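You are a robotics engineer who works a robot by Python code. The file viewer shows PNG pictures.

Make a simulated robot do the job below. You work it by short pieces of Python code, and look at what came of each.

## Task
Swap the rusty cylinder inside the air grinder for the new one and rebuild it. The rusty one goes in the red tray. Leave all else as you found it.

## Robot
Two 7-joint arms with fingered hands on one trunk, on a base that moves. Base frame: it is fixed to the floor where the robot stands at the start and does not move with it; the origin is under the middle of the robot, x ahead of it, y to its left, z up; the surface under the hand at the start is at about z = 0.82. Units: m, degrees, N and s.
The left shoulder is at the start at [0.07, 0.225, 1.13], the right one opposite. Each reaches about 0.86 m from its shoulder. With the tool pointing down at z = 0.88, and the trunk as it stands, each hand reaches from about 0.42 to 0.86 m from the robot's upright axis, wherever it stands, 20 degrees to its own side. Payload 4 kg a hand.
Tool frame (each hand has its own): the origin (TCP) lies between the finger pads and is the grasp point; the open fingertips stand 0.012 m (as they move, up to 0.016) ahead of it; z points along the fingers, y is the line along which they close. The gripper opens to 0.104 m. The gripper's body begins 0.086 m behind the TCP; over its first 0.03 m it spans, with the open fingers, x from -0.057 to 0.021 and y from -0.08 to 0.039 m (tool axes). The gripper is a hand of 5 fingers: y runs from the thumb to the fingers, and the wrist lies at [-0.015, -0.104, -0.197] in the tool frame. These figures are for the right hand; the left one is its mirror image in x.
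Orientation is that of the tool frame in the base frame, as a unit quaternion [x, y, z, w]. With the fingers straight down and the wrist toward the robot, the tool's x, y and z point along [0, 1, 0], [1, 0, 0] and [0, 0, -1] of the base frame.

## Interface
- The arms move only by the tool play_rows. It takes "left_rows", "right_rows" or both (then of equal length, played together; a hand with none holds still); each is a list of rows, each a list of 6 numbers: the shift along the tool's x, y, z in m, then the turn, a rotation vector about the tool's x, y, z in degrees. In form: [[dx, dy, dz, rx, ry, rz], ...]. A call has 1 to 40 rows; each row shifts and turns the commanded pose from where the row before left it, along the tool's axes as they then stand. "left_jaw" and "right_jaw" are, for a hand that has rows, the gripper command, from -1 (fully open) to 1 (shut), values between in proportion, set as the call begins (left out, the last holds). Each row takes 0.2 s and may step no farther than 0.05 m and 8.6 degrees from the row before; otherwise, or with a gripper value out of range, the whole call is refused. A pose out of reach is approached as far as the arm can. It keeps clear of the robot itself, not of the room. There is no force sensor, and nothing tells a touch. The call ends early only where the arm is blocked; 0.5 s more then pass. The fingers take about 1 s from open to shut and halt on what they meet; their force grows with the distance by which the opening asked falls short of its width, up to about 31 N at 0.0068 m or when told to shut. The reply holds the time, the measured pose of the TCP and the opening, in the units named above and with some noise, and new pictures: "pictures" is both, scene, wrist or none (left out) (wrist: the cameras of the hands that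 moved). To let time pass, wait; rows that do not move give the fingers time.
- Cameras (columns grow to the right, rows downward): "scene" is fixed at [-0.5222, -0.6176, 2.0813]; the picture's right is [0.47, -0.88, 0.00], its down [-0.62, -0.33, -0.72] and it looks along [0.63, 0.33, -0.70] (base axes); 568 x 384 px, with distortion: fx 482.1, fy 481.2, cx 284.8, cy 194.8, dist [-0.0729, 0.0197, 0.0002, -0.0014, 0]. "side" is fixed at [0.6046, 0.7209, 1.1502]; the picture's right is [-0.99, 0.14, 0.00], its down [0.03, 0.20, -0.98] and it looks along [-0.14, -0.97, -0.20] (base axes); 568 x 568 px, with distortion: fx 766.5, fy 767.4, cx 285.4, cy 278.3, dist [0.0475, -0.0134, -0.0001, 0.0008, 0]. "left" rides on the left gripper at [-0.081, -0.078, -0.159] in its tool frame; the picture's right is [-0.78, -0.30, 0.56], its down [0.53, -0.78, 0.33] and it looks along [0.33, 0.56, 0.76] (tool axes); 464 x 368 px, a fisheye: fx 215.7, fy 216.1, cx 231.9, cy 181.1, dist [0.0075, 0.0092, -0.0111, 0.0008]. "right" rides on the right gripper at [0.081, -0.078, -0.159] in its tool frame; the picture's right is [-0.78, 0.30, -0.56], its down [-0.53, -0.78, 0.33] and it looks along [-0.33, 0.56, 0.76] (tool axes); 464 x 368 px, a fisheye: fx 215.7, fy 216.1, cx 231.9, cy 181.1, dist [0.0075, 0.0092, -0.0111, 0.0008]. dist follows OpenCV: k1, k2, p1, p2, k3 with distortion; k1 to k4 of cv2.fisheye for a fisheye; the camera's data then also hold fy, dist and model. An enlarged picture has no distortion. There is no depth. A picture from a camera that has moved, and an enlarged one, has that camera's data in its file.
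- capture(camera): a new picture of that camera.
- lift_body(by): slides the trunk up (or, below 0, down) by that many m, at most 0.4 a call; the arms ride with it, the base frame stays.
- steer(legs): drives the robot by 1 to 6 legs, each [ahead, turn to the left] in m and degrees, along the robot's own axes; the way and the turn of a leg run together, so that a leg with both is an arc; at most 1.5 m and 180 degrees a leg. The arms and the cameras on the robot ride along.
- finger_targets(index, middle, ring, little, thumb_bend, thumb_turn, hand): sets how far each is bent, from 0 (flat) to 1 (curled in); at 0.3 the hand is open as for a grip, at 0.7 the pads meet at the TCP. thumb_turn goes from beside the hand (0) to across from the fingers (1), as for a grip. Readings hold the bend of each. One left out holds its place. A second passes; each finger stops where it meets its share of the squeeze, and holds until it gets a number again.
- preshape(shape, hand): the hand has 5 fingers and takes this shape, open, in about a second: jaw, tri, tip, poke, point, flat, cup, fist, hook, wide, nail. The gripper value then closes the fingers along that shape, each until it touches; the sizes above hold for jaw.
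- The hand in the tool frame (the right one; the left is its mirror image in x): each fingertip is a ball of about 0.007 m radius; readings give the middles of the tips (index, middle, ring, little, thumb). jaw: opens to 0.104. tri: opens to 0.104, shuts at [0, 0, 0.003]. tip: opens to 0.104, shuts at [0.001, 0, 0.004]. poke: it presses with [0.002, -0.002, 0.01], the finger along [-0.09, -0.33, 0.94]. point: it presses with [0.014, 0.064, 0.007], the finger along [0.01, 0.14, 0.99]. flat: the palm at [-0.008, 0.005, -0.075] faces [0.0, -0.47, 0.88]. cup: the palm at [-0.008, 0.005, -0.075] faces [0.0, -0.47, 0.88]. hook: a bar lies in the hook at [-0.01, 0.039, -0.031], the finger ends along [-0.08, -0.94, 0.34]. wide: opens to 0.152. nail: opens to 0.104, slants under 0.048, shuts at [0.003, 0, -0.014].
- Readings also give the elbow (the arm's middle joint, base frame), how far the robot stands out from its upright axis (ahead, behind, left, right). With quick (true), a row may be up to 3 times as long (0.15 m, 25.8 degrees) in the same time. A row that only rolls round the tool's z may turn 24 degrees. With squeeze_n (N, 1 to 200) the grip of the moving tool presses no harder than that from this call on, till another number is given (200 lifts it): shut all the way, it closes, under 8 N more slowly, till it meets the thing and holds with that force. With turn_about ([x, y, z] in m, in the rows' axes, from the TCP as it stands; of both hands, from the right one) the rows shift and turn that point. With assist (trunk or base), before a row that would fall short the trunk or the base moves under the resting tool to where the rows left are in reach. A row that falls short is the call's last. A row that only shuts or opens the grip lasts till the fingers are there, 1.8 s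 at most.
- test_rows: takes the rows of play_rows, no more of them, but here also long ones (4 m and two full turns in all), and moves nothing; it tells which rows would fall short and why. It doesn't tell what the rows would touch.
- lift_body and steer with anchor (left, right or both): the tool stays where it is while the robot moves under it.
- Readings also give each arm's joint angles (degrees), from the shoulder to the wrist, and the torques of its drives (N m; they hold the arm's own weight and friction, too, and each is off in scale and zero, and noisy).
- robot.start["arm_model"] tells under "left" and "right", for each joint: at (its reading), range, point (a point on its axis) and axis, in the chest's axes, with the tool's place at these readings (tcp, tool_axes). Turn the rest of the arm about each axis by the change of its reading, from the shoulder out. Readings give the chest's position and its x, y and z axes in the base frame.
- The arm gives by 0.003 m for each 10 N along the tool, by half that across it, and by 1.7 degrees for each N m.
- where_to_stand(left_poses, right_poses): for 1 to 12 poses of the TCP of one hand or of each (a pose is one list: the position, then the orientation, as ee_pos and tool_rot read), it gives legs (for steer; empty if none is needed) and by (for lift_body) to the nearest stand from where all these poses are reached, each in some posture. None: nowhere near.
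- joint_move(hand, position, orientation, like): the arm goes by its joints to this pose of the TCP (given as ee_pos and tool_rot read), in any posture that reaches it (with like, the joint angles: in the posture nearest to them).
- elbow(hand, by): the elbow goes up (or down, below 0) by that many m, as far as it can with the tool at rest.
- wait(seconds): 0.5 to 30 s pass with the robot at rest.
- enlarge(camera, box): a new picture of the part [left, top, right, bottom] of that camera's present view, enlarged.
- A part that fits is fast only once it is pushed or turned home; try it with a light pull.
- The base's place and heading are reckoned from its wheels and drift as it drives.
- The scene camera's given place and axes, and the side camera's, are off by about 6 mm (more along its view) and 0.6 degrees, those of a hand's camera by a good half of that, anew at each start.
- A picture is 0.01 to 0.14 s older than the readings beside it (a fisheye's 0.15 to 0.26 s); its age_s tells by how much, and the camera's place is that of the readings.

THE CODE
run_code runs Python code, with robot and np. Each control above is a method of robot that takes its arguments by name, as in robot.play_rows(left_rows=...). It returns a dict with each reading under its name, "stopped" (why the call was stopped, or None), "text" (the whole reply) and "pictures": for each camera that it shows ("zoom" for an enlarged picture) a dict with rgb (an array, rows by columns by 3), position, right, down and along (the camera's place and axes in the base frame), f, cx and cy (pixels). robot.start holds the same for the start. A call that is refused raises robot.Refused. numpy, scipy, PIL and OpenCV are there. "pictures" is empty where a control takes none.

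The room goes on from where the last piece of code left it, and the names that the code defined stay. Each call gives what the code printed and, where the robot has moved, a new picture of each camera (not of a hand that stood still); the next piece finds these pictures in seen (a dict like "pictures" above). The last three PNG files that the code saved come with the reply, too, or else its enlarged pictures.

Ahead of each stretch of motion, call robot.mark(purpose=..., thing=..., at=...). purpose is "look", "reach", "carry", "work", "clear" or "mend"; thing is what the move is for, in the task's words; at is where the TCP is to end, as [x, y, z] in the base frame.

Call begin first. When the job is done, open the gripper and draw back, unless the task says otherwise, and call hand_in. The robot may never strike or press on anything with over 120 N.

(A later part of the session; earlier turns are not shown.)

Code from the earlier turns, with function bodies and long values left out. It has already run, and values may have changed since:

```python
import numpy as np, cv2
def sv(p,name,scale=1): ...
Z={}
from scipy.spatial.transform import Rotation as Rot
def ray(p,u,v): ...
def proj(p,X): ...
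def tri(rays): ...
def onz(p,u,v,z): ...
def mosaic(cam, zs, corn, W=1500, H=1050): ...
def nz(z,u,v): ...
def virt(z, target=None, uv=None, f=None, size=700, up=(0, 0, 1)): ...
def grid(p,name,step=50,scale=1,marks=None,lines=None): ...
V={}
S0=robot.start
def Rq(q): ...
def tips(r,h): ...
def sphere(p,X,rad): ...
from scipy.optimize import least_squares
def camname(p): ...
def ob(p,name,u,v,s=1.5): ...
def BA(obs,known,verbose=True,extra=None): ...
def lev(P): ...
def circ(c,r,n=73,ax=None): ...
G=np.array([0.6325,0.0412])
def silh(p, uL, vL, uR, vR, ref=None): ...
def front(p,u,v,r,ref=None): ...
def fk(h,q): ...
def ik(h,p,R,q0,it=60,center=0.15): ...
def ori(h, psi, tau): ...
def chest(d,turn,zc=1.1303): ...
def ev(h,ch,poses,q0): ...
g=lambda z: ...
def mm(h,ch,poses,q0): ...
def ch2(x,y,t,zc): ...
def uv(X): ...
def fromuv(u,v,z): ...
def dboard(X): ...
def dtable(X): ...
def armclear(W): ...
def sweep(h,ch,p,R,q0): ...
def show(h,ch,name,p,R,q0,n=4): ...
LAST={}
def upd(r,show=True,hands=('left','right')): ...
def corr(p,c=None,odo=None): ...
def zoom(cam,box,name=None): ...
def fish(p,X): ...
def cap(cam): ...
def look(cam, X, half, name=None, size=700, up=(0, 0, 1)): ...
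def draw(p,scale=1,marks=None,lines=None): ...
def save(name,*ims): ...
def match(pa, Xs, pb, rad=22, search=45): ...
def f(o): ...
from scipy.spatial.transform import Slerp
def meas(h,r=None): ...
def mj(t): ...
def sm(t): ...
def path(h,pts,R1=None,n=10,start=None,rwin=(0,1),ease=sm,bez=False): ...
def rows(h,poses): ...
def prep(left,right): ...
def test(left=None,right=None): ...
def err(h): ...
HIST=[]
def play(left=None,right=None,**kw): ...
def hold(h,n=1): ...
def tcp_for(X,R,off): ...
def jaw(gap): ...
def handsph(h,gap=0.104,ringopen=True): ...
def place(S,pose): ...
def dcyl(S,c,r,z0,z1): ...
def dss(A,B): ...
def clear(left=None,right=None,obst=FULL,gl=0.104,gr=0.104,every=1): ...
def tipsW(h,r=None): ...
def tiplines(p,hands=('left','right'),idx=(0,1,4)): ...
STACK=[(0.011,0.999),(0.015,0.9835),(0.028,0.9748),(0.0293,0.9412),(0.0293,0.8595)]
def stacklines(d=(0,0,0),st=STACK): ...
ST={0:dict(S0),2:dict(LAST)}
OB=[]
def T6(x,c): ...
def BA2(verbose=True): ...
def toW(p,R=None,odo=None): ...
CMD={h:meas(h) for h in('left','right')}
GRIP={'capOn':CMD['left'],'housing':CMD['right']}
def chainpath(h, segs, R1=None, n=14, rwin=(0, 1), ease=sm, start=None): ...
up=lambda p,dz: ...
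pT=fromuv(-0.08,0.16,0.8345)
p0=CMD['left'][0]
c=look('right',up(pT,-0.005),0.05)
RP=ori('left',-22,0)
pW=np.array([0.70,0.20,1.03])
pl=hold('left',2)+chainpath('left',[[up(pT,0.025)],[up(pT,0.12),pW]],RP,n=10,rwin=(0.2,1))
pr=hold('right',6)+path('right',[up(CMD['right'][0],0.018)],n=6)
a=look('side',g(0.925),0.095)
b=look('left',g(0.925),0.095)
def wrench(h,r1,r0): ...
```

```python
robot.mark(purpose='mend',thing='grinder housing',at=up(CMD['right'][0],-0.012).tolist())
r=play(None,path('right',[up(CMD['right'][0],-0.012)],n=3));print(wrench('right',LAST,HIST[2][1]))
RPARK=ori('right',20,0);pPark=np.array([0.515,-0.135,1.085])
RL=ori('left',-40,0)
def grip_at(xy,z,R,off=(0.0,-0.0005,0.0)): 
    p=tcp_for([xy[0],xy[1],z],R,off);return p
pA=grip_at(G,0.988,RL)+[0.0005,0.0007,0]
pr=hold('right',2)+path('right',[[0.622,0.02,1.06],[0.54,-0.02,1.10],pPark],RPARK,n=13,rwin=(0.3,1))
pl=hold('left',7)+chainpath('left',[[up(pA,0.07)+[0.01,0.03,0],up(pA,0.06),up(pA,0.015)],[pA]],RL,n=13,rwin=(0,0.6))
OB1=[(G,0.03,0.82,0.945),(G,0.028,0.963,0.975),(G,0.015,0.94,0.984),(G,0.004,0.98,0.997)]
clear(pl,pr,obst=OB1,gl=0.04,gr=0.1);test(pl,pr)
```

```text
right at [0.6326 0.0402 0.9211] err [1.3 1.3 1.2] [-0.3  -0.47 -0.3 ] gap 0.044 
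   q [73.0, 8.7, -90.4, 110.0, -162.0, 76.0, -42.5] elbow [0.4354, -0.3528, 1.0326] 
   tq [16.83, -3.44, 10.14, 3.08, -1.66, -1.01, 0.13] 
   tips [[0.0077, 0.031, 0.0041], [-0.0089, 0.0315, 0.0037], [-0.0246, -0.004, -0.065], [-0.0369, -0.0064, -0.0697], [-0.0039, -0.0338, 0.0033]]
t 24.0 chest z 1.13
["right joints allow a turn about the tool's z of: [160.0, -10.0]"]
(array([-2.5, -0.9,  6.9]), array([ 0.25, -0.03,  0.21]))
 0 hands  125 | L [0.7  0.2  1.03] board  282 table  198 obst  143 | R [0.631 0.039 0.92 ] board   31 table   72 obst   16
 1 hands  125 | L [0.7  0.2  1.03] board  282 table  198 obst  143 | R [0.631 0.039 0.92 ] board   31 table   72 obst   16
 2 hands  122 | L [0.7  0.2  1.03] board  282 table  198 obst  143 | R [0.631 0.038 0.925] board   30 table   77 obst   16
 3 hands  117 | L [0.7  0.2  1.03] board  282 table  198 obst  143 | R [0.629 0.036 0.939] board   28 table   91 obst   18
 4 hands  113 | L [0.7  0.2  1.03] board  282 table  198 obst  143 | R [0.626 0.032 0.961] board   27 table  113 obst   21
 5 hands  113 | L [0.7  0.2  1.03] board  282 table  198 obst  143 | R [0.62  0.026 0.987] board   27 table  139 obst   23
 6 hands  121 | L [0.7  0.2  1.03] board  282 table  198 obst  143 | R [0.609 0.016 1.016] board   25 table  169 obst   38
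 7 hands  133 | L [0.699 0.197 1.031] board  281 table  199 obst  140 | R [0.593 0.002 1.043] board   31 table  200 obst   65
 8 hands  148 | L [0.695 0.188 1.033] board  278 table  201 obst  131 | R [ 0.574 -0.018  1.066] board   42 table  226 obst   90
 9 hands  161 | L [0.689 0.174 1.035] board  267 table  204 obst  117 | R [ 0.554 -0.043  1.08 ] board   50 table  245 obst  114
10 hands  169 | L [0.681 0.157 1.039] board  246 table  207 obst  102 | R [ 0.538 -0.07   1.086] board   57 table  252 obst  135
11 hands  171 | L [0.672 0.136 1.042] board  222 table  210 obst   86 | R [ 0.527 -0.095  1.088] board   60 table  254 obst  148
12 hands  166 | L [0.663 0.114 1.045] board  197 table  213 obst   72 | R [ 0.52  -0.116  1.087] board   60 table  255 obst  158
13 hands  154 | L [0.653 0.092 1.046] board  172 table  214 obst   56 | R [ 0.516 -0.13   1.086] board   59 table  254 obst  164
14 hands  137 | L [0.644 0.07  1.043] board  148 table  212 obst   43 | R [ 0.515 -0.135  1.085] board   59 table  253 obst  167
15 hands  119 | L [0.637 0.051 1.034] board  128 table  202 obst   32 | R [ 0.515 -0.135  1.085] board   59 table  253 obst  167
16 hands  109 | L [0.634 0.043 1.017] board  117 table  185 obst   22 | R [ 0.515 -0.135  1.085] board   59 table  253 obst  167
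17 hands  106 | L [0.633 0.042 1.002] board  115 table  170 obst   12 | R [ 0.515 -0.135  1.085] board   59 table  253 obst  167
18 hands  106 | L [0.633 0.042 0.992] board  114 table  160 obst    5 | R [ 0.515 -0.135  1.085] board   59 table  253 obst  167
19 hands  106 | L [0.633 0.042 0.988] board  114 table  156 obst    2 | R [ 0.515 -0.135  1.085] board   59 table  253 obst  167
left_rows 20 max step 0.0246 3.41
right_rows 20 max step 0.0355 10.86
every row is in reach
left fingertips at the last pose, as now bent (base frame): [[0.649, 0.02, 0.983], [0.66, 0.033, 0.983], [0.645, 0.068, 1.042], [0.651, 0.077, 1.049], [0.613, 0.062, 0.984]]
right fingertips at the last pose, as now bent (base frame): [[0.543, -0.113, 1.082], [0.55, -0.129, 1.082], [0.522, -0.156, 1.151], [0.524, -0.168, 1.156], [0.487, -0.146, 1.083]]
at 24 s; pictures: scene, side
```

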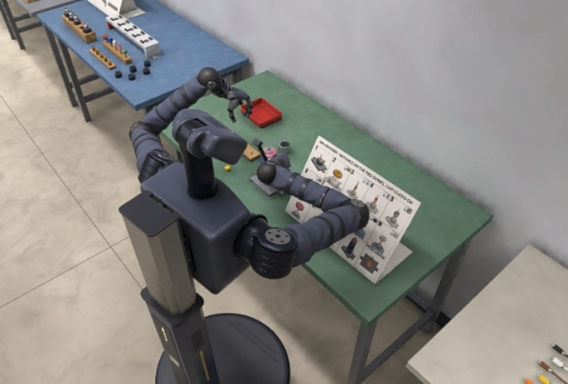

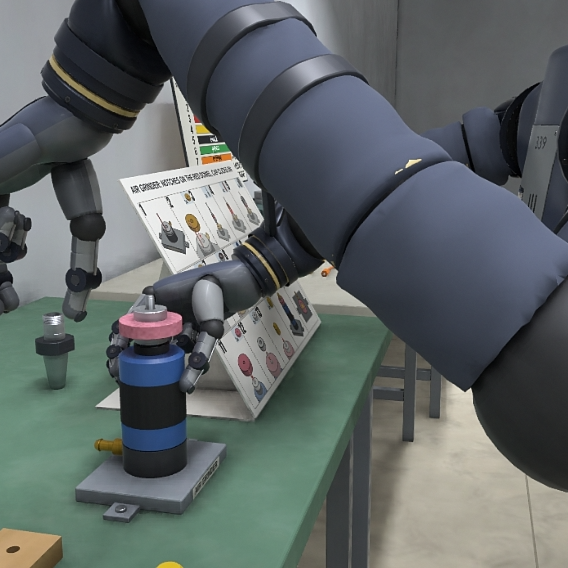

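```python
pr=hold('right',2)+path('right',[[0.622,0.02,1.06],[0.54,-0.02,1.10],pPark],RPARK,n=17,rwin=(0.28,1))
pl=hold('left',8)+chainpath('left',[[up(pA,0.07)+[0.01,0.03,0],up(pA,0.06),up(pA,0.015)],[pA]],RL,n=13,rwin=(0,0.6))
print(np.linalg.norm(np.array(rows('right',pr))[:,3:],axis=1).max())
robot.mark(purpose='reach',thing='upper flange',at=pA.tolist())
r=play(pl,pr,right_jaw=-1)
def views(X,half=0.04,lines=(),cams=('side','left','right'),name='a',tp=True,marks=None,size=620):
    ims=[]
    for c_ in cams:
        p=look(c_,X,half,name=c_,size=size);ims.append(draw(p,lines=list(lines)+(tiplines(p,('left',)) if tp else []),marks=marks))
    save(name,*ims)
views(g(0.982),0.04,stacklines(st=STACK[1:3]))
```

```text
8.061951434775036
left at [0.634  0.0391 0.9871] err [ 0.7 -2.5 -0.9] [ 0.16 -0.32 -0.04] gap 0.04 
   q [54.3, 45.8, -34.3, 124.3, 61.5, -95.2, 29.9] elbow [0.4919, 0.3639, 1.0043] 
   tq [19.31, 3.87, 3.98, 0.05, -0.6, 0.7, 0.15] 
   tips [[-0.0089, 0.0274, 0.0045], [0.0082, 0.0274, 0.0032], [0.0248, -0.0072, -0.0558], [0.0356, -0.0084, -0.0618], [0.0002, -0.0281, 0.0025]]
right at [ 0.5153 -0.1328  1.0848] err [ 0.3  2.2 -0.2] [-0.06 -0.   -0.25] gap 0.1036 
   q [102.0, 32.5, -70.8, 124.3, -98.9, 86.7, -120.2] elbow [0.3678, -0.4722, 1.1961] 
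   tq [11.7, -0.78, 6.91, -2.37, -0.66, -0.36, -0.05] 
   tips [[0.0075, 0.0589, 0.0033], [-0.0094, 0.0587, 0.0038], [-0.0251, -0.0069, -0.0552], [-0.0365, -0.0081, -0.0618], [-0.0001, -0.0597, 0.0017]]
t 29.7 chest z 1.1294
["left joints allow a turn about the tool's z of: [200.0, -150.0]", "right joints allow a turn about the tool's z of: [340.0, -40.0]"]
at 30 s; pictures: scene, right, left, side, a.png
```

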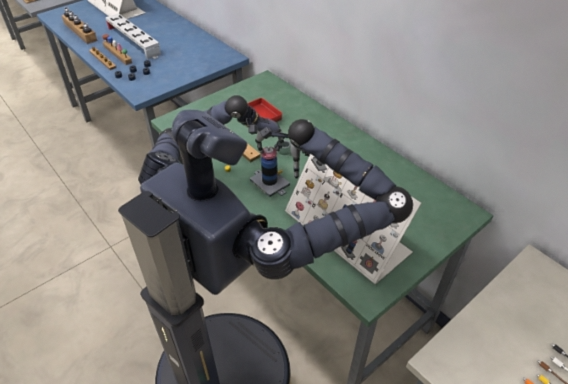

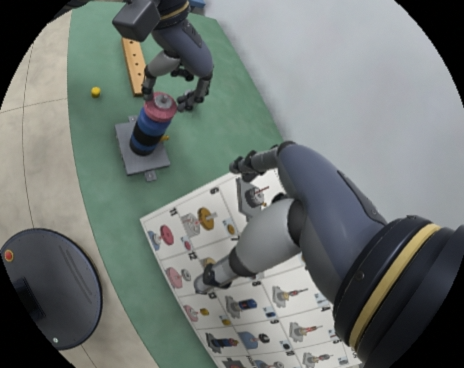

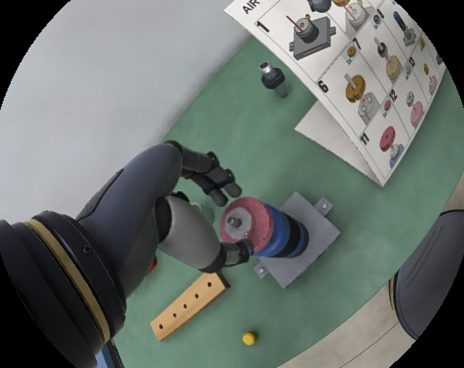

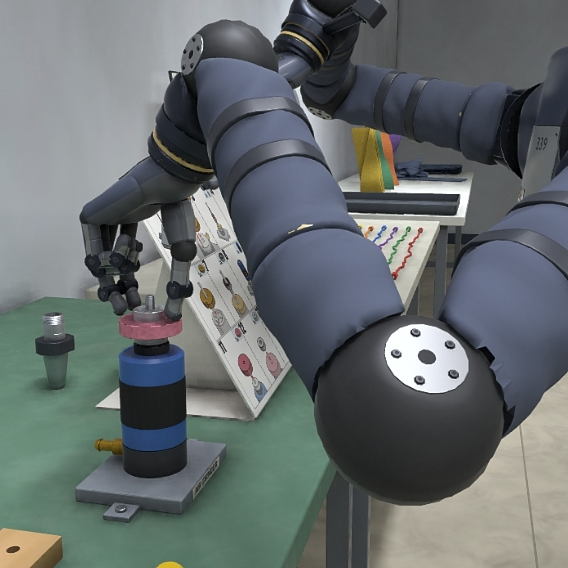

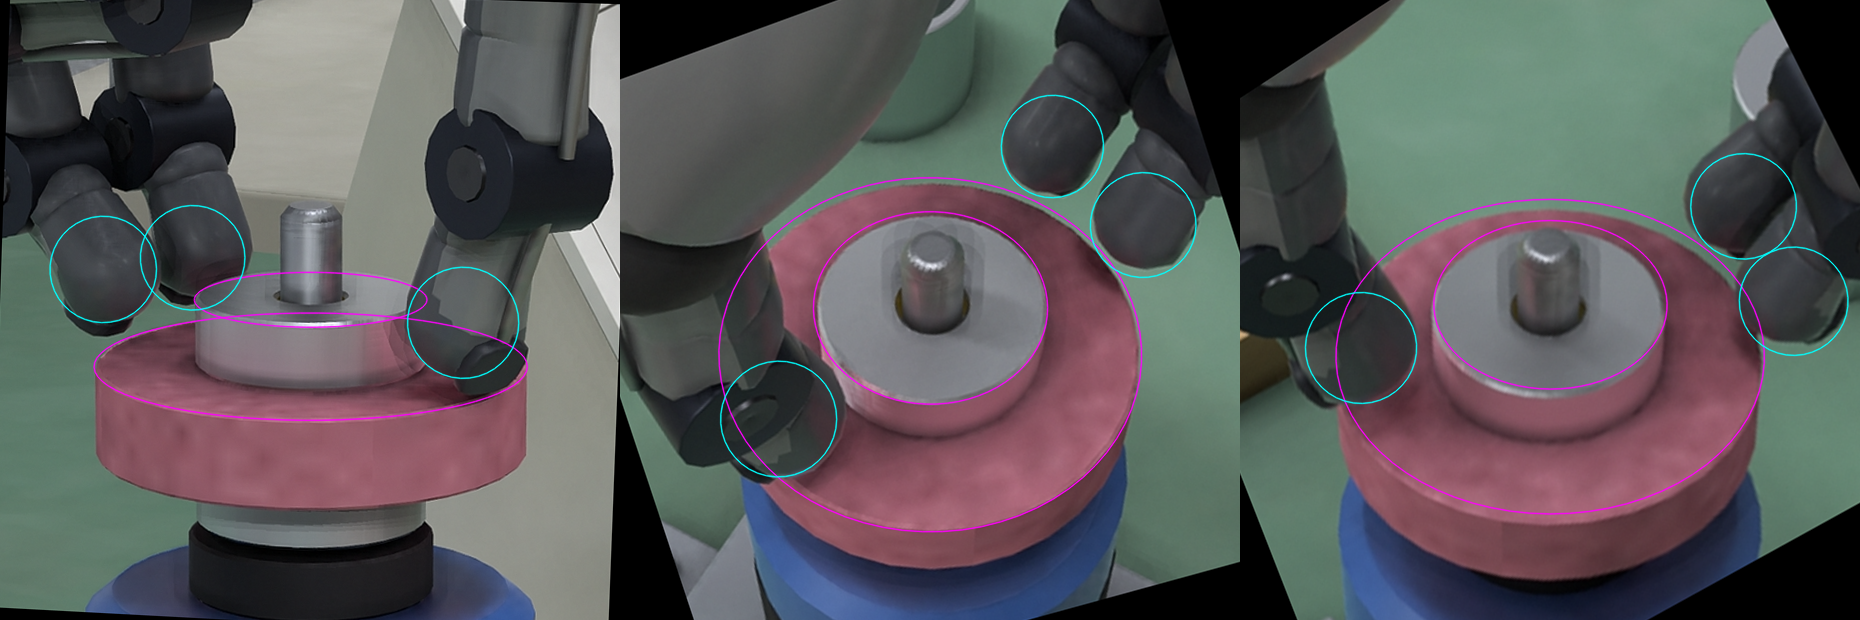

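```python
def refit(h,i0=1,skip=(),apply=True,wlast=1.0):
    H=[(c[h],meas(h,r_)) for i,(c,r_) in enumerate(HIST) if i>=i0 and i not in skip]
    U=[];
    for c,m in H:
        if not U or np.linalg.norm(c[0]-U[-1][0][0])>1e-6: U.append((c,m))
        else: U[-1]=(c,m)
    # true command = same rows from a start that is off by (dp, dR in tool axes)
    def sim(x):
        out=[];p,R=U[0][0];
        T=Rot.from_rotvec(x[3:]).as_matrix()
        for c,m in U: out.append((T@(c[0]-p)+p+x[:3],T@c[1]))
        return out
    def res(x): return np.concatenate([np.r_[(m[0]-s_[0])/0.0006,Rot.from_matrix(m[1]@s_[1].T).as_rotvec()/0.004] for s_,(c,m) in zip(sim(x),U)])
    s=least_squares(res,np.zeros(6),x_scale=1e-3,loss='soft_l1')
    print(h,np.round(s.x[:3]*1000,1),np.round(np.degrees(s.x[3:]),2));print(np.round(s.fun.reshape(-1,6)*[.6,.6,.6,.23,.23,.23],2))
    if apply:
        T=Rot.from_rotvec(s.x[3:]).as_matrix();p=U[0][0][0].copy();F=lambda c:(T@(c[0]-p)+p+s.x[:3],T@c[1])
        CMD[h]=F(CMD[h])
        for c,r_ in HIST[i0:]: c[h]=F(c[h])
refit('left');refit('right',skip=(6,7))
print(err('left'),err('right'))
```

```text
left [-0.4 -1.  -0.9] [ 0.29 -0.05 -0.16]
[[-0.29  0.25 -0.12  0.11  0.08 -0.02]
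 [-0.32  0.01  0.58  0.13 -0.03 -0.03]
 [-1.3   0.27 -0.56  0.13 -0.03 -0.03]
 [ 1.67  0.07  0.13 -0.23 -0.05 -0.06]
 [ 1.06 -1.6  -0.02 -0.12 -0.28  0.12]]
right [ 0.5  0.3 -0.3] [-0.22 -0.11 -0.1 ]
[[-0.37 -0.94  0.4  -0.06 -0.16  0.17]
 [ 0.37  0.94 -0.4   0.16  0.1  -0.15]]
(array([ 1.1, -1.6, -0. ]), array([-0.12, -0.28,  0.12])) (array([ 0.4,  0.9, -0.4]), array([ 0.16,  0.1 , -0.15]))
at 30 s; pictures: none, as the robot has not moved
```

```python
def shift(h,d,n=2,R1=None): return path(h,[CMD[h][0]+np.array(d)],R1,n=n)
robot.mark(purpose='reach',thing='upper flange',at=pA.tolist())
r=play(shift('left',[-0.0015,0.002,-0.0003],2)+[(CMD['left'][0]+[-0.0015,0.002,-0.0003],CMD['left'][1])]*2,left_jaw=1,squeeze_n=10)
r0=dict(LAST);GRIP['A_on']=(CMD['left'],meas('left'))
robot.mark(purpose='carry',thing='upper flange',at=up(CMD['left'][0],0.006).tolist())
r=play(shift('left',[0,0,0.006],3));print(wrench('left',LAST,r0))
views(g(0.986),0.04,[circ(g(0.9835+0.006),0.015)])
```

```text
left at [0.6306 0.0428 0.9873] err [-0.9  0.1  0.5] [-0.12 -0.28  0.12] gap 0.0231 
   q [54.0, 46.4, -33.9, 124.9, 61.9, -95.1, 30.0] elbow [0.4904, 0.366, 1.0059] 
   tq [18.89, 3.25, 3.89, 0.23, -0.48, 0.61, 0.2] 
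   tips [[-0.0086, 0.0176, 0.004], [0.0088, 0.0176, 0.0039], [0.0252, -0.0069, -0.0566], [0.036, -0.0086, -0.064], [-0.0001, -0.0203, 0.0031]]
t 31.0 chest z 1.1294
["left joints allow a turn about the tool's z of: [200.0, -150.0]"]
left at [0.6316 0.0434 0.9932] err [0.2 0.7 0.4] [-0.12 -0.28  0.12] gap 0.0174 
   q [54.8, 46.2, -33.7, 124.7, 62.5, -95.7, 30.0] elbow [0.4908, 0.3638, 1.0071] 
   tq [19.12, 2.96, 3.25, -0.44, -0.37, 0.34, 0.11] 
   tips [[-0.0083, 0.0126, 0.0032], [0.0087, 0.0157, 0.0045], [0.0247, -0.0051, -0.0651], [0.0366, -0.0058, -0.0697], [-0.0008, -0.0139, 0.0014]]
t 32.1 chest z 1.1294
["left joints allow a turn about the tool's z of: [200.0, -150.0]"]
(array([ 2.8, -3.1,  1.4]), array([ 0.98,  0.82, -0.04]))
at 32 s; pictures: scene, left, side, a.png
```

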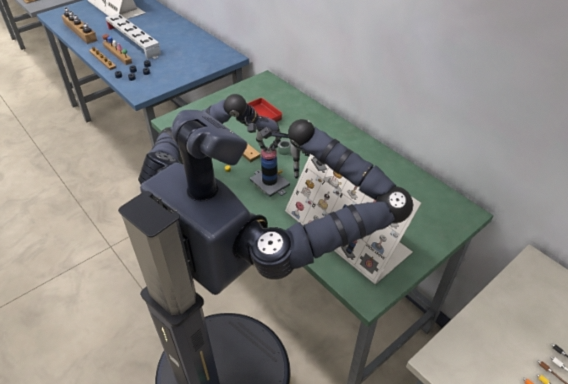

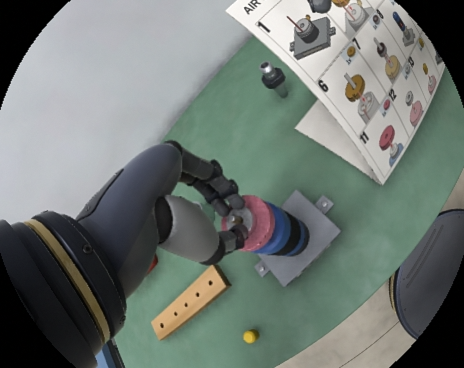

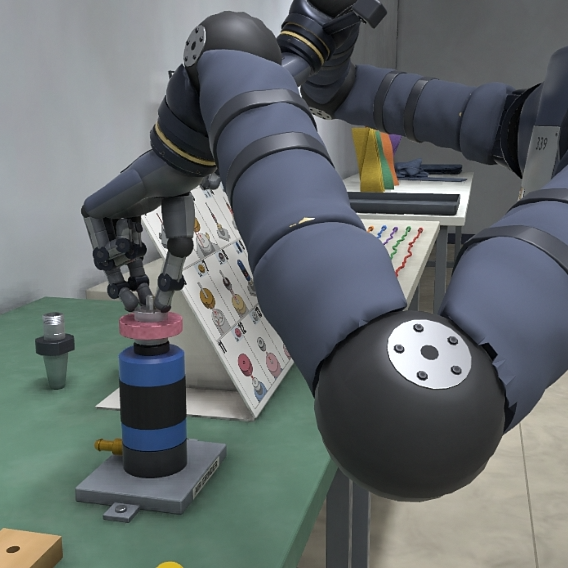

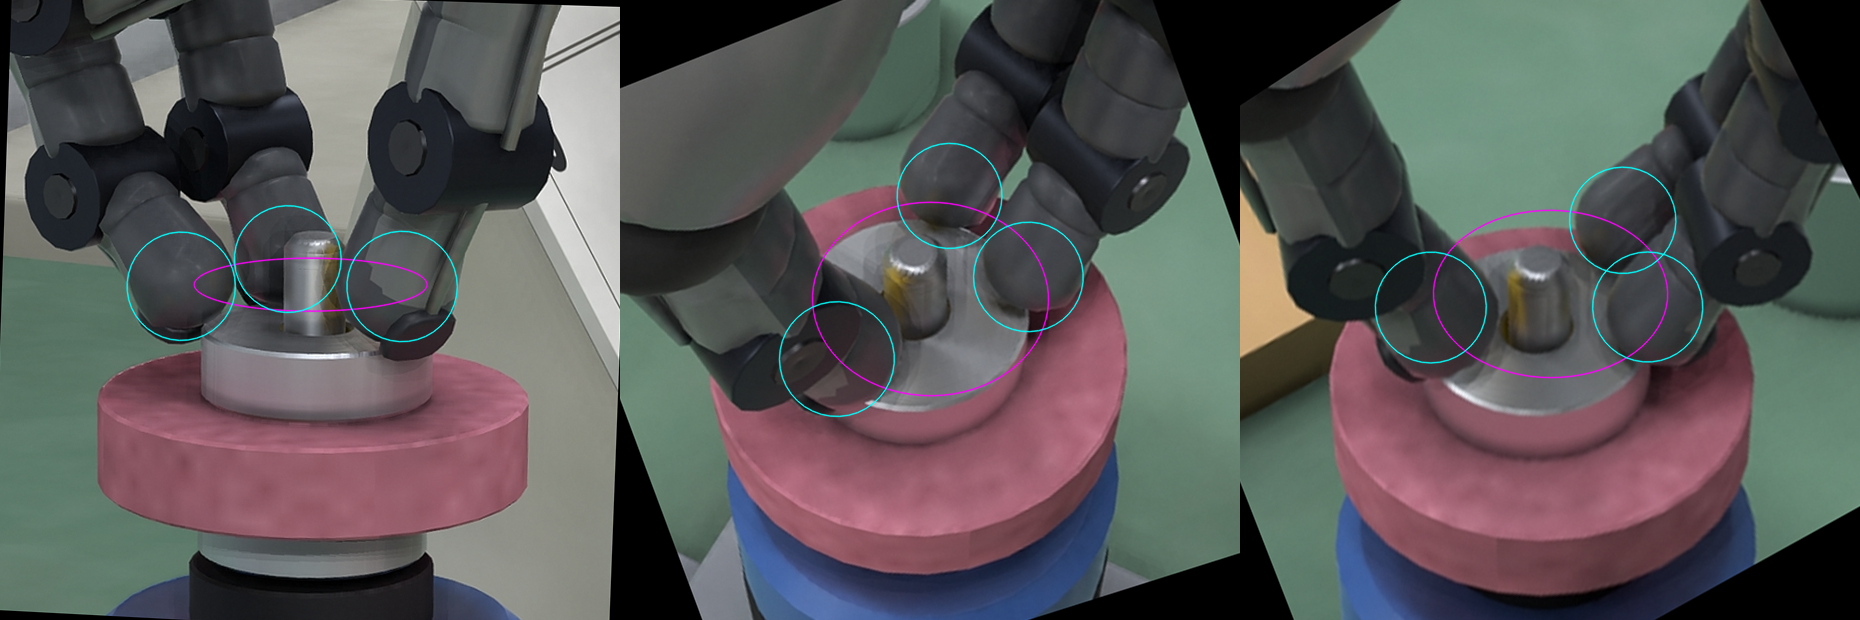

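```python
zoom('side',[103,278,198,373],'s1c')
def edges(z,row,lo,hi,w=3):
    im=z['rgb'].astype(float)[row-w:row+w+1].mean(0);gq=np.linalg.norm(np.gradient(im,axis=0),axis=1)
    i=lo+gq[lo:hi].argmax();ww=gq[i-2:i+3];return round(float((ww*np.arange(i-2,i+3)).sum()/ww.sum()),1)
for k in('s1','s1b','s1c'):
    z=Z[k];print(k,'flA',edges(z,235,170,195),edges(z,235,372,395),'wheel',edges(z,290,85,100),edges(z,290,465,485),'flB',edges(z,368,178,195),edges(z,366,380,395),'ring',edges(z,430,172,190),edges(z,420,388,403),'hous',edges(z,530,85,105),edges(z,530,480,500))
save('a',Z['s1b']['rgb'],Z['s1c']['rgb'])
```

```text
s1 flA 178.7 383.2 wheel 93.3 471.0 flB 185.1 386.6 ring 181.0 395.1 hous 94.3 487.6
s1b flA 180.1 383.3 wheel 93.9 472.0 flB 186.2 387.5 ring 182.1 395.9 hous 94.1 488.0
s1c flA 185.7 388.1 wheel 95.3 473.3 flB 187.1 388.2 ring 182.1 396.3 hous 94.4 487.6
at 32 s; pictures: a.png
```

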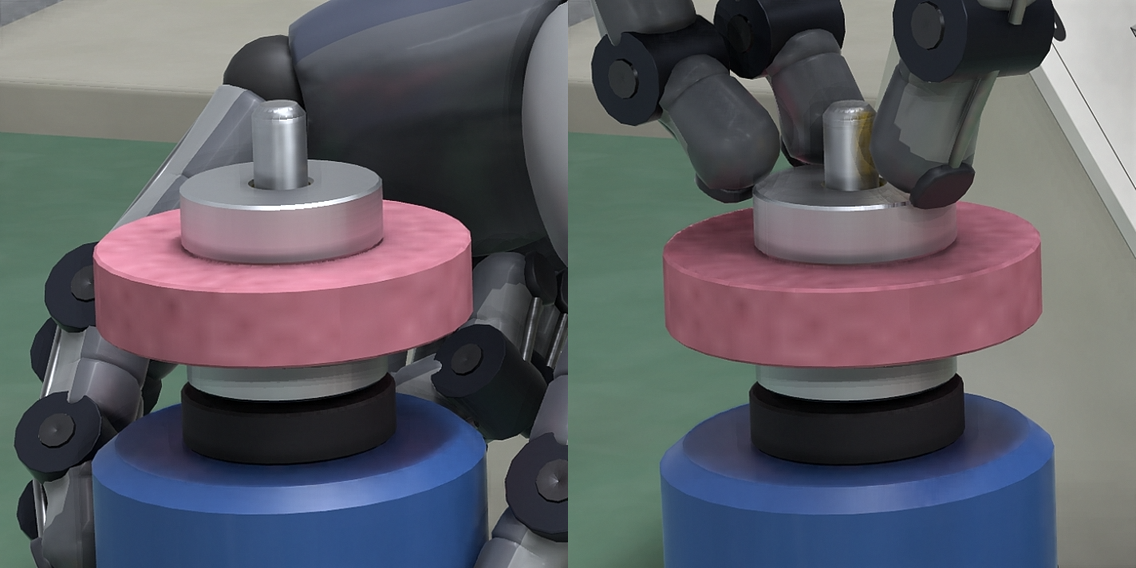

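```python
robot.mark(purpose='mend',thing='upper flange',at=up(CMD['left'][0],0.012).tolist())
r=play(shift('left',[0.0008,-0.0018,0.012],3),left_jaw=jaw(0.05))
r=upd(robot.preshape(shape='nail',hand='left'),False);print(r['left_fingertips'],r['left_bend'],r['left_finger_gap'])
r=play(shift('left',[0,0,-0.008],3),left_jaw=jaw(0.040),squeeze_n=8);print(r['left_bend'])
views(g(0.992),0.045,stacklines(st=STACK[1:3]))
```

```text
left at [0.6318 0.0404 1.0046] err [-0.5 -0.5 -0.2] [-0.12 -0.28  0.12] gap 0.0493 
   q [57.0, 45.3, -33.6, 123.9, 63.5, -97.4, 30.3] elbow [0.4979, 0.3582, 1.0126] 
   tq [19.65, 3.54, 4.07, -0.49, -0.48, 0.67, 0.14] 
   tips [[-0.0078, 0.0318, 0.0048], [0.0086, 0.0323, 0.0048], [0.0247, -0.0071, -0.0565], [0.0358, -0.0083, -0.0618], [-0.0003, -0.0329, 0.0035]]
t 33.2 chest z 1.1294
["left joints allow a turn about the tool's z of: [200.0, -160.0]"]
[[-0.0007, 0.0575, 0.0022], [0.0094, -0.0031, -0.0433], [0.0244, -0.0069, -0.0555], [0.0358, -0.0083, -0.0618], [-0.0001, -0.0596, 0.001]] [0.32, 0.91, 0.95, 0.96, 0.35, 0.98] 0.0894
left at [0.6321 0.0399 0.996 ] err [-0.2 -1.  -0.8] [-0.12 -0.28  0.12] gap 0.0466 
   q [55.7, 45.6, -33.9, 124.2, 62.6, -96.3, 30.1] elbow [0.4955, 0.3607, 1.0112] 
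   tq [19.7, 3.7, 3.91, -0.28, -0.57, 0.63, 0.21] 
   tips [[-0.0016, 0.0276, -0.0132], [0.0091, -0.0033, -0.0481], [0.0244, -0.0069, -0.0555], [0.0358, -0.0083, -0.0618], [-0.0012, -0.0306, -0.0122]]
t 35.2 chest z 1.1294
["left joints allow a turn about the tool's z of: [200.0, -160.0]"]
[0.63, 0.94, 0.95, 0.96, 0.39, 1.0]
at 35 s; pictures: scene, left, side, a.png
```

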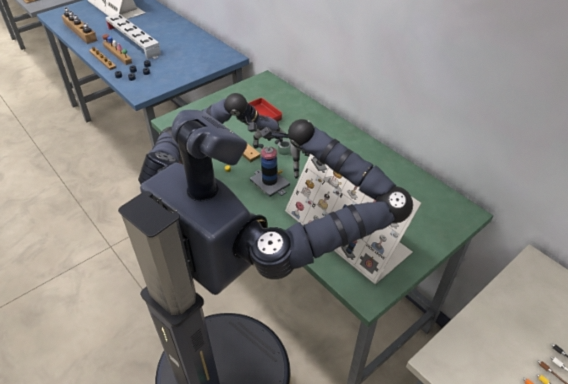

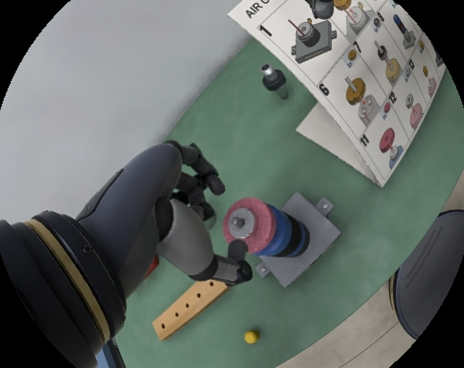

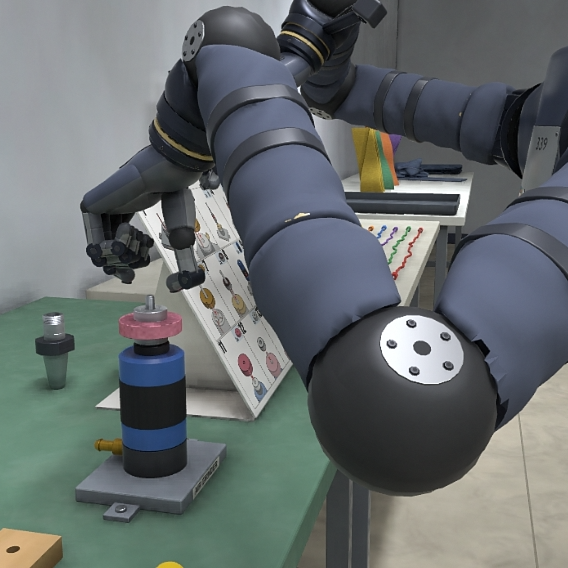

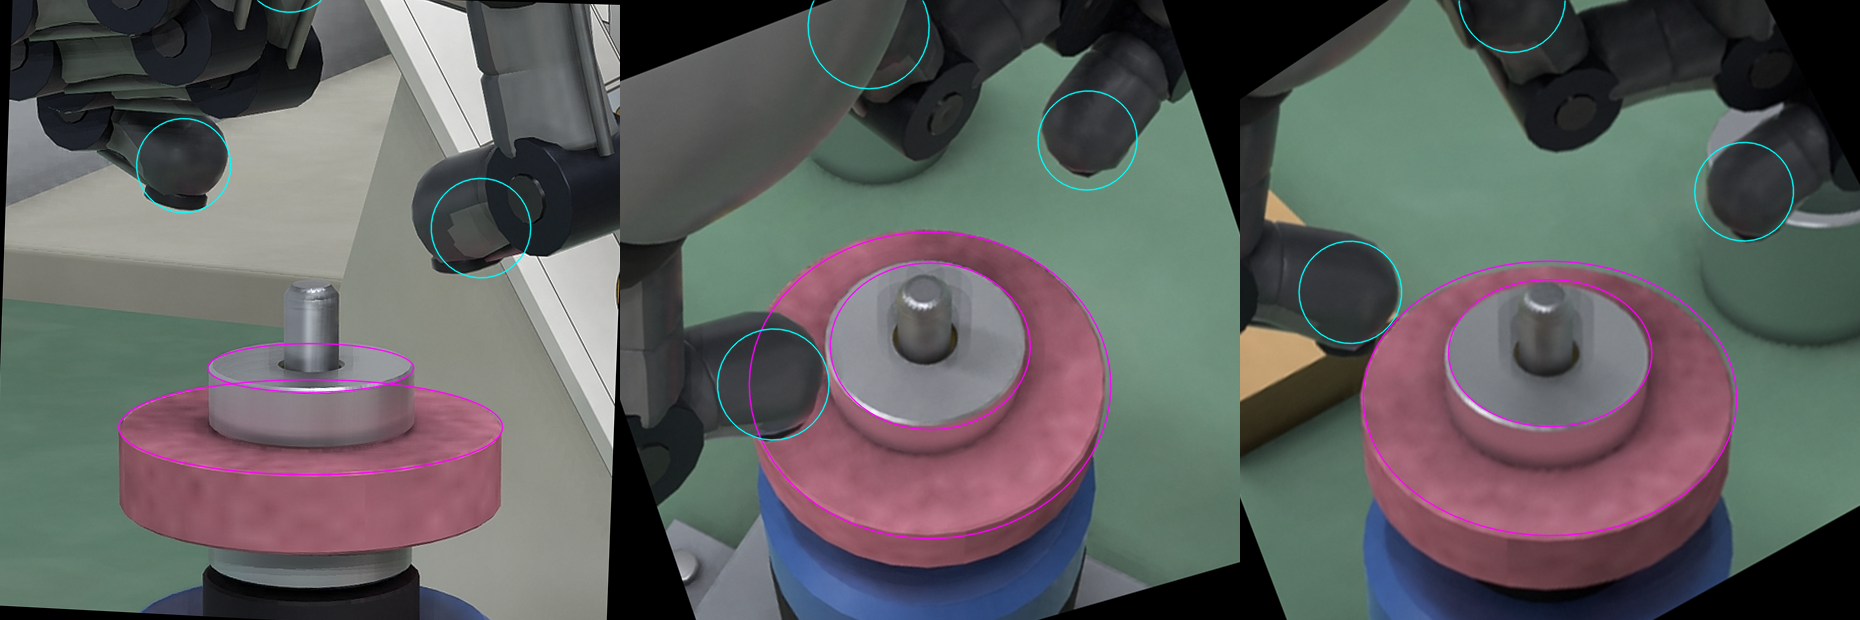

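```python
zoom('side',[103,278,198,373],'s1d')
for k in('s1','s1c','s1d'):
    z=Z[k];print(k,'flA',edges(z,235,170,195),edges(z,235,372,395),'wheel',edges(z,290,85,100),edges(z,290,465,485),'flB',edges(z,368,178,195),edges(z,366,380,395),'ring',edges(z,430,172,190),edges(z,420,388,403),'hous',edges(z,530,85,105),edges(z,530,480,500), 'spindle',edges(z,150,245,262),edges(z,150,300,318))
a,b,c=[corr(V[k]) for k in('side','left','right')]
Ti,e1=tri([ray(a,184,157),ray(b,1087-620,131),ray(c,1749-1240,190)]);Tt,e2=tri([ray(a,463,208),ray(b,779-620,368),ray(c,1352-1240,280)])
p,R=meas('left');print(np.round(R.T@(Ti-p),4),e1,np.round(R.T@(Tt-p),4),e2)
print('nail bottoms',front(V['side'],178,208,1e-3+0,Ti[:2]) if 0 else '',[round(float((lambda o,d:(o+d*((T[:2]-o[:2])@d[:2])/(d[:2]@d[:2]))[2])(*ray(a,u,v))),4) for T,u,v in((Ti,178,208),(Tt,452,271))])
save('a',Z['s1b']['rgb'],Z['s1d']['rgb'])
```

```text
s1 flA 178.7 383.2 wheel 93.3 471.0 flB 185.1 386.6 ring 181.0 395.1 hous 94.3 487.6 spindle 250.8 308.1
s1c flA 185.7 388.1 wheel 95.3 473.3 flB 187.1 388.2 ring 182.1 396.3 hous 94.4 487.6 spindle 255.3 301.3
s1d flA 181.1 382.3 wheel 93.2 471.1 flB 185.2 386.8 ring 182.1 396.2 hous 94.3 487.6 spindle 252.4 307.0
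[-0.0018  0.0279 -0.0143] [0.00021211382146650554, 0.000699166527253627, 0.0006374942188725814] [-0.0006 -0.0292 -0.0143] [0.0011773617728581204, 0.0004238276210532555, 0.0009782946356283692]
nail bottoms  [1.0027, 1.0017]
at 35 s; pictures: a.png
```

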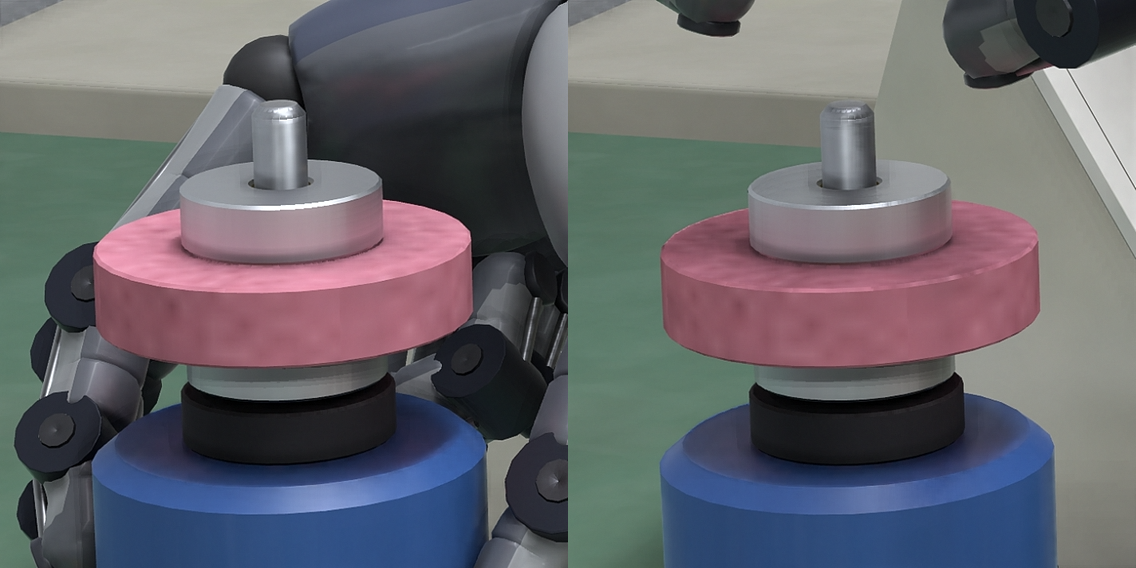

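```python
def goto(h,p,n=None,via=None,R1=None):
    # path to the measured position p (allowing for the present tracking error)
    d=np.array(p)-meas(h)[0];tgt=CMD[h][0]+d
    n=n or int(np.clip(np.ceil(np.linalg.norm(d)/0.008),2,14))
    return path(h,[tgt],R1,n=n)
NOFF=np.array([-0.0016,-0.0008,0])
pA=tcp_for(g(0.9686),meas('left')[1],NOFF);print(pA)
robot.mark(purpose='reach',thing='upper flange',at=pA.tolist())
r0=dict(LAST)
r=play(goto('left',pA,5),left_jaw=jaw(0.034));print(wrench('left',LAST,r0))
views(g(0.982),0.035,stacklines(st=STACK[1:3]))
```

```text
[0.6341418  0.04191018 0.96861133]
left at [0.6321 0.0433 0.9684] err [-2.2  0.4 -1. ] [-0.12 -0.28  0.12] gap 0.0334 
   q [51.0, 47.2, -34.5, 125.1, 59.9, -92.4, 29.2] elbow [0.4797, 0.369, 0.995] 
   tq [19.28, 3.32, 4.01, -0.02, -0.58, 0.63, 0.15] 
   tips [[-0.0019, 0.024, -0.0137], [0.0091, -0.0044, -0.0471], [0.0244, -0.0069, -0.0555], [0.0358, -0.0083, -0.0618], [-0.0022, -0.0248, -0.0134]]
t 36.8 chest z 1.1294
["left joints allow a turn about the tool's z of: [200.0, -150.0]"]
(array([-0.8,  0. , -0.4]), array([-0.02, -0.21,  0.01]))
at 37 s; pictures: scene, left, side, a.png
```

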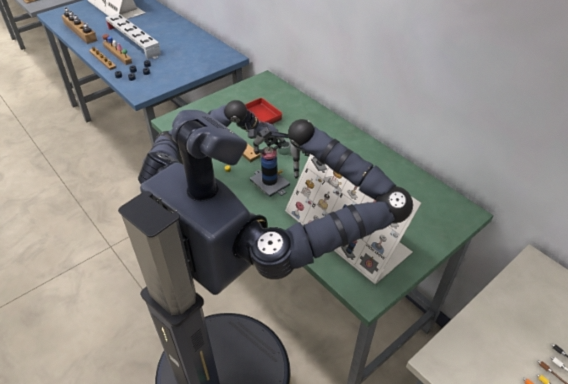

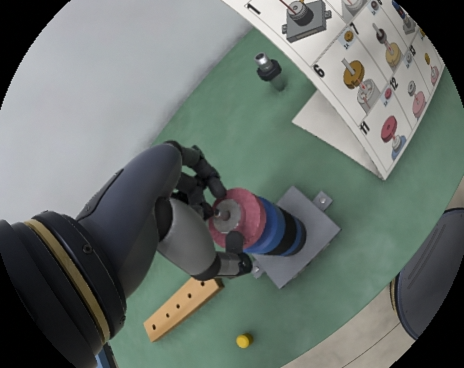

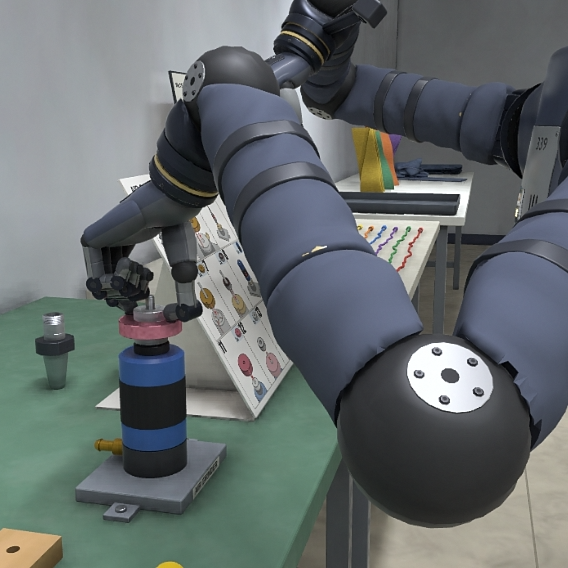

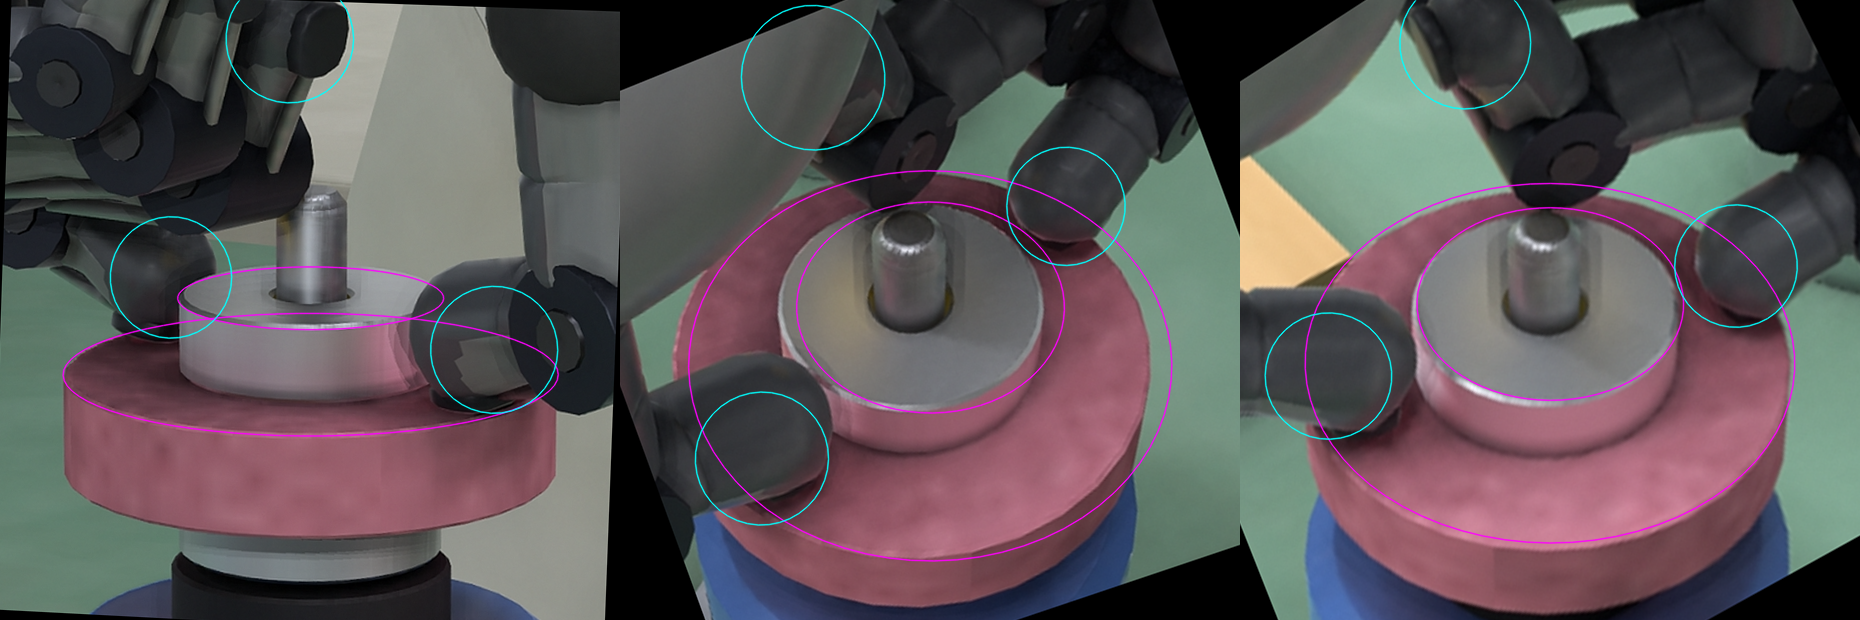

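```python
def mount(h,r,p):
    P_=np.array(r[h+'_ee_pos']);R=Rq(r[h+'_tool_rot'])
    return R.T@(np.array(p['position'])-P_),np.array([p['right'],p['down'],p['along']])@R
MT={}
for h,pb in(('left',OB[[i for i,o in enumerate(OB) if o[1]==2 and o[0]['cam']=='left'][0]][0]),('right',OB[[i for i,o in enumerate(OB) if o[1]==2 and o[0]['cam']=='right'][0]][0])):
    L=[mount(h,S0,S0['pictures'][h]),mount(h,LAST,robot.capture(camera=h)['pictures'][h]),mount(h,ST[2],dict(position=pb['position'],right=pb['A0'][0],down=pb['A0'][1],along=pb['A0'][2]))]
    print(h,[np.round(l[0],4) for l in L]);A=np.mean([l[1] for l in L],0);u_,s_,vt=np.linalg.svd(A);MT[h]=(np.mean([l[0] for l in L],0),u_@vt);print(np.round(MT[h][1],4),np.round(np.std([l[1] for l in L],0).max(),4))
def usecmd(z):
    h=z['cam']
    if h in MT:
        p,R=CMD[h];z['position']=p+R@MT[h][0];z['right'],z['down'],z['along']=MT[h][1]@R.T;z['moved']=False;z['pose']=(p.copy(),R.copy())
    return z
def zoom(cam,box,name=None):
    r=robot.enlarge(camera=cam,box=[int(round(b)) for b in box]); z=dict(r['pictures']['zoom']);z['cam']=cam;z['moved']=False;usecmd(z)
    if name: Z[name]=z
    return z
def cap(cam):
    p=dict(robot.capture(camera=cam)['pictures'][cam]);p['cam']=cam;return usecmd(p)
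def tipsW(h,r=None):
    p,R=CMD[h];return p+np.array((r or LAST)[h+'_fingertips'])@R.T
views(g(0.982),0.035,stacklines(st=STACK[1:3]))
print(CMD['left'][0])
```

```text
left [array([-0.079 , -0.0788, -0.1578]), array([-0.0791, -0.0767, -0.1578]), array([-0.0812, -0.0773, -0.1581])]
[[-0.7757 -0.2972  0.5568]
 [ 0.5355 -0.7768  0.3315]
 [ 0.334   0.5553  0.7616]] 0.0015
right [array([ 0.0816, -0.0798, -0.16  ]), array([ 0.0821, -0.0792, -0.1603]), array([ 0.083 , -0.0781, -0.1582])]
[[-0.7754  0.2961 -0.5578]
 [-0.5355 -0.7764  0.3322]
 [-0.3348  0.5563  0.7606]] 0.0012
[0.63430408 0.0428964  0.96943506]
at 37 s; pictures: a.png
```

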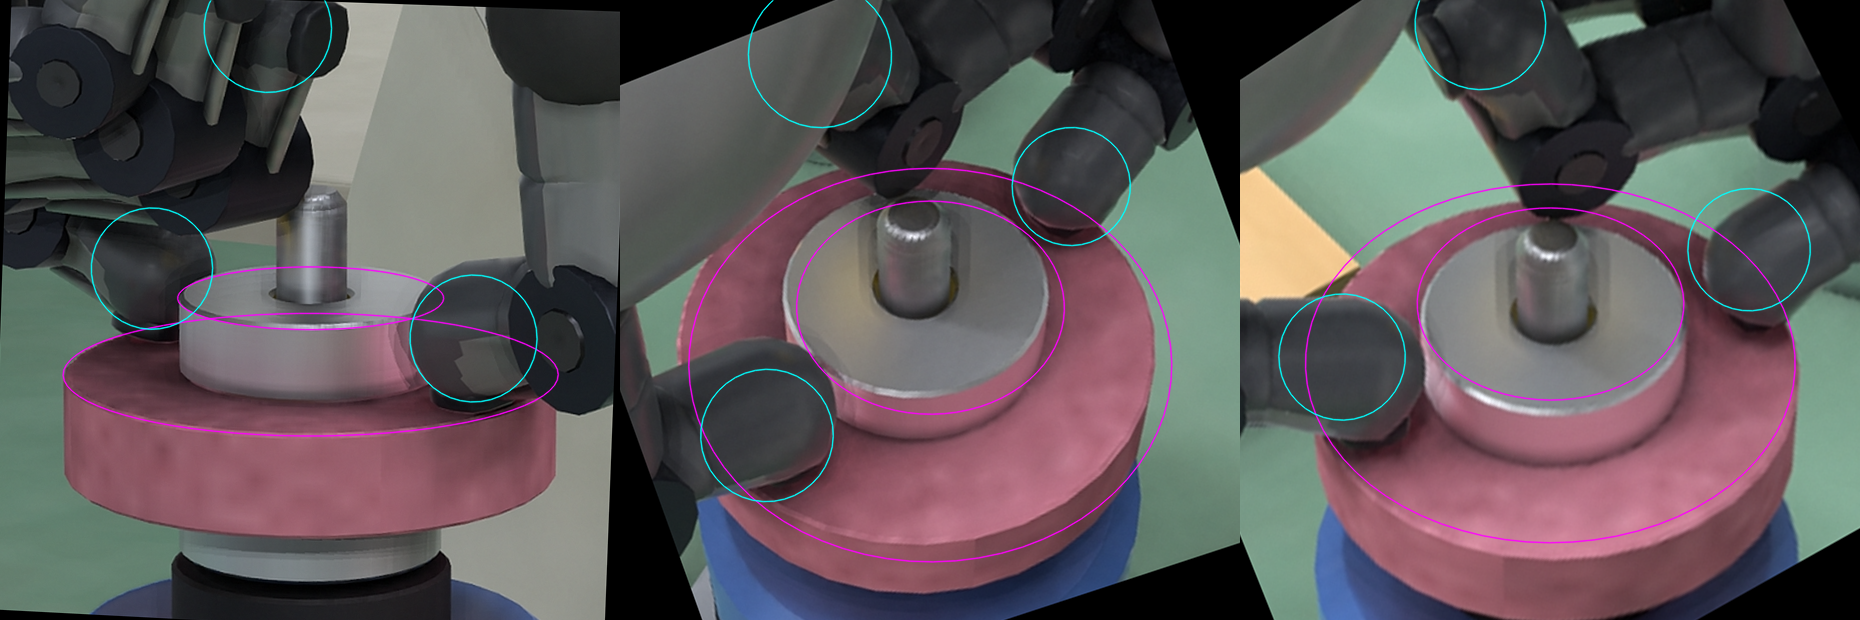

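```python
MT['left']=(np.array([-0.081,-0.078,-0.159]),MT['left'][1]);MT['right']=(np.array([0.081,-0.078,-0.159]),MT['right'][1])
robot.mark(purpose='reach',thing='upper flange',at=CMD['left'][0].tolist())
r=play(hold('left'),left_jaw=1,squeeze_n=14);r0=dict(LAST);GRIP['A_on']=CMD['left']
views(g(0.982),0.035,stacklines(st=STACK[1:3]),name='a')
robot.mark(purpose='carry',thing='upper flange',at=up(CMD['left'][0],0.004).tolist())
r=play(shift('left',[0,0,0.004],2));print(wrench('left',LAST,r0))
views(g(0.982),0.035,stacklines(st=STACK[1:3]),name='b')
```

```text
left at [0.6324 0.0429 0.9683] err [-1.9 -0.  -1.1] [-0.12 -0.28  0.12] gap 0.0254 
   q [51.1, 47.1, -34.5, 125.0, 59.8, -92.4, 29.2] elbow [0.48, 0.3701, 0.9924] 
   tq [19.05, 3.52, 3.89, 0.37, -0.55, 0.67, 0.17] 
   tips [[-0.0019, 0.0194, -0.0136], [0.0086, -0.0028, -0.0523], [0.0245, -0.0069, -0.0597], [0.0365, -0.0079, -0.066], [-0.0024, -0.021, -0.0149]]
t 37.9 chest z 1.1294
["left joints allow a turn about the tool's z of: [200.0, -150.0]"]
left at [0.6343 0.0446 0.9723] err [ 0.   1.7 -1.1] [-0.12 -0.28  0.12] gap 0.0244 
   q [51.7, 47.1, -34.3, 124.9, 60.4, -93.0, 29.2] elbow [0.4822, 0.3722, 0.9997] 
   tq [19.61, 3.31, 3.98, 0.09, -0.64, 0.63, 0.17] 
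   tips [[-0.0023, 0.0181, -0.0146], [0.0095, -0.0032, -0.0589], [0.0253, -0.0061, -0.0648], [0.0374, -0.0062, -0.0694], [-0.0024, -0.021, -0.0149]]
t 38.8 chest z 1.1294
["left joints allow a turn about the tool's z of: [200.0, -150.0]"]
(array([ 1.6, -1.8,  1.7]), array([0.55, 0.37, 0.07]))
at 39 s; pictures: scene, left, side, a.png, b.png
```

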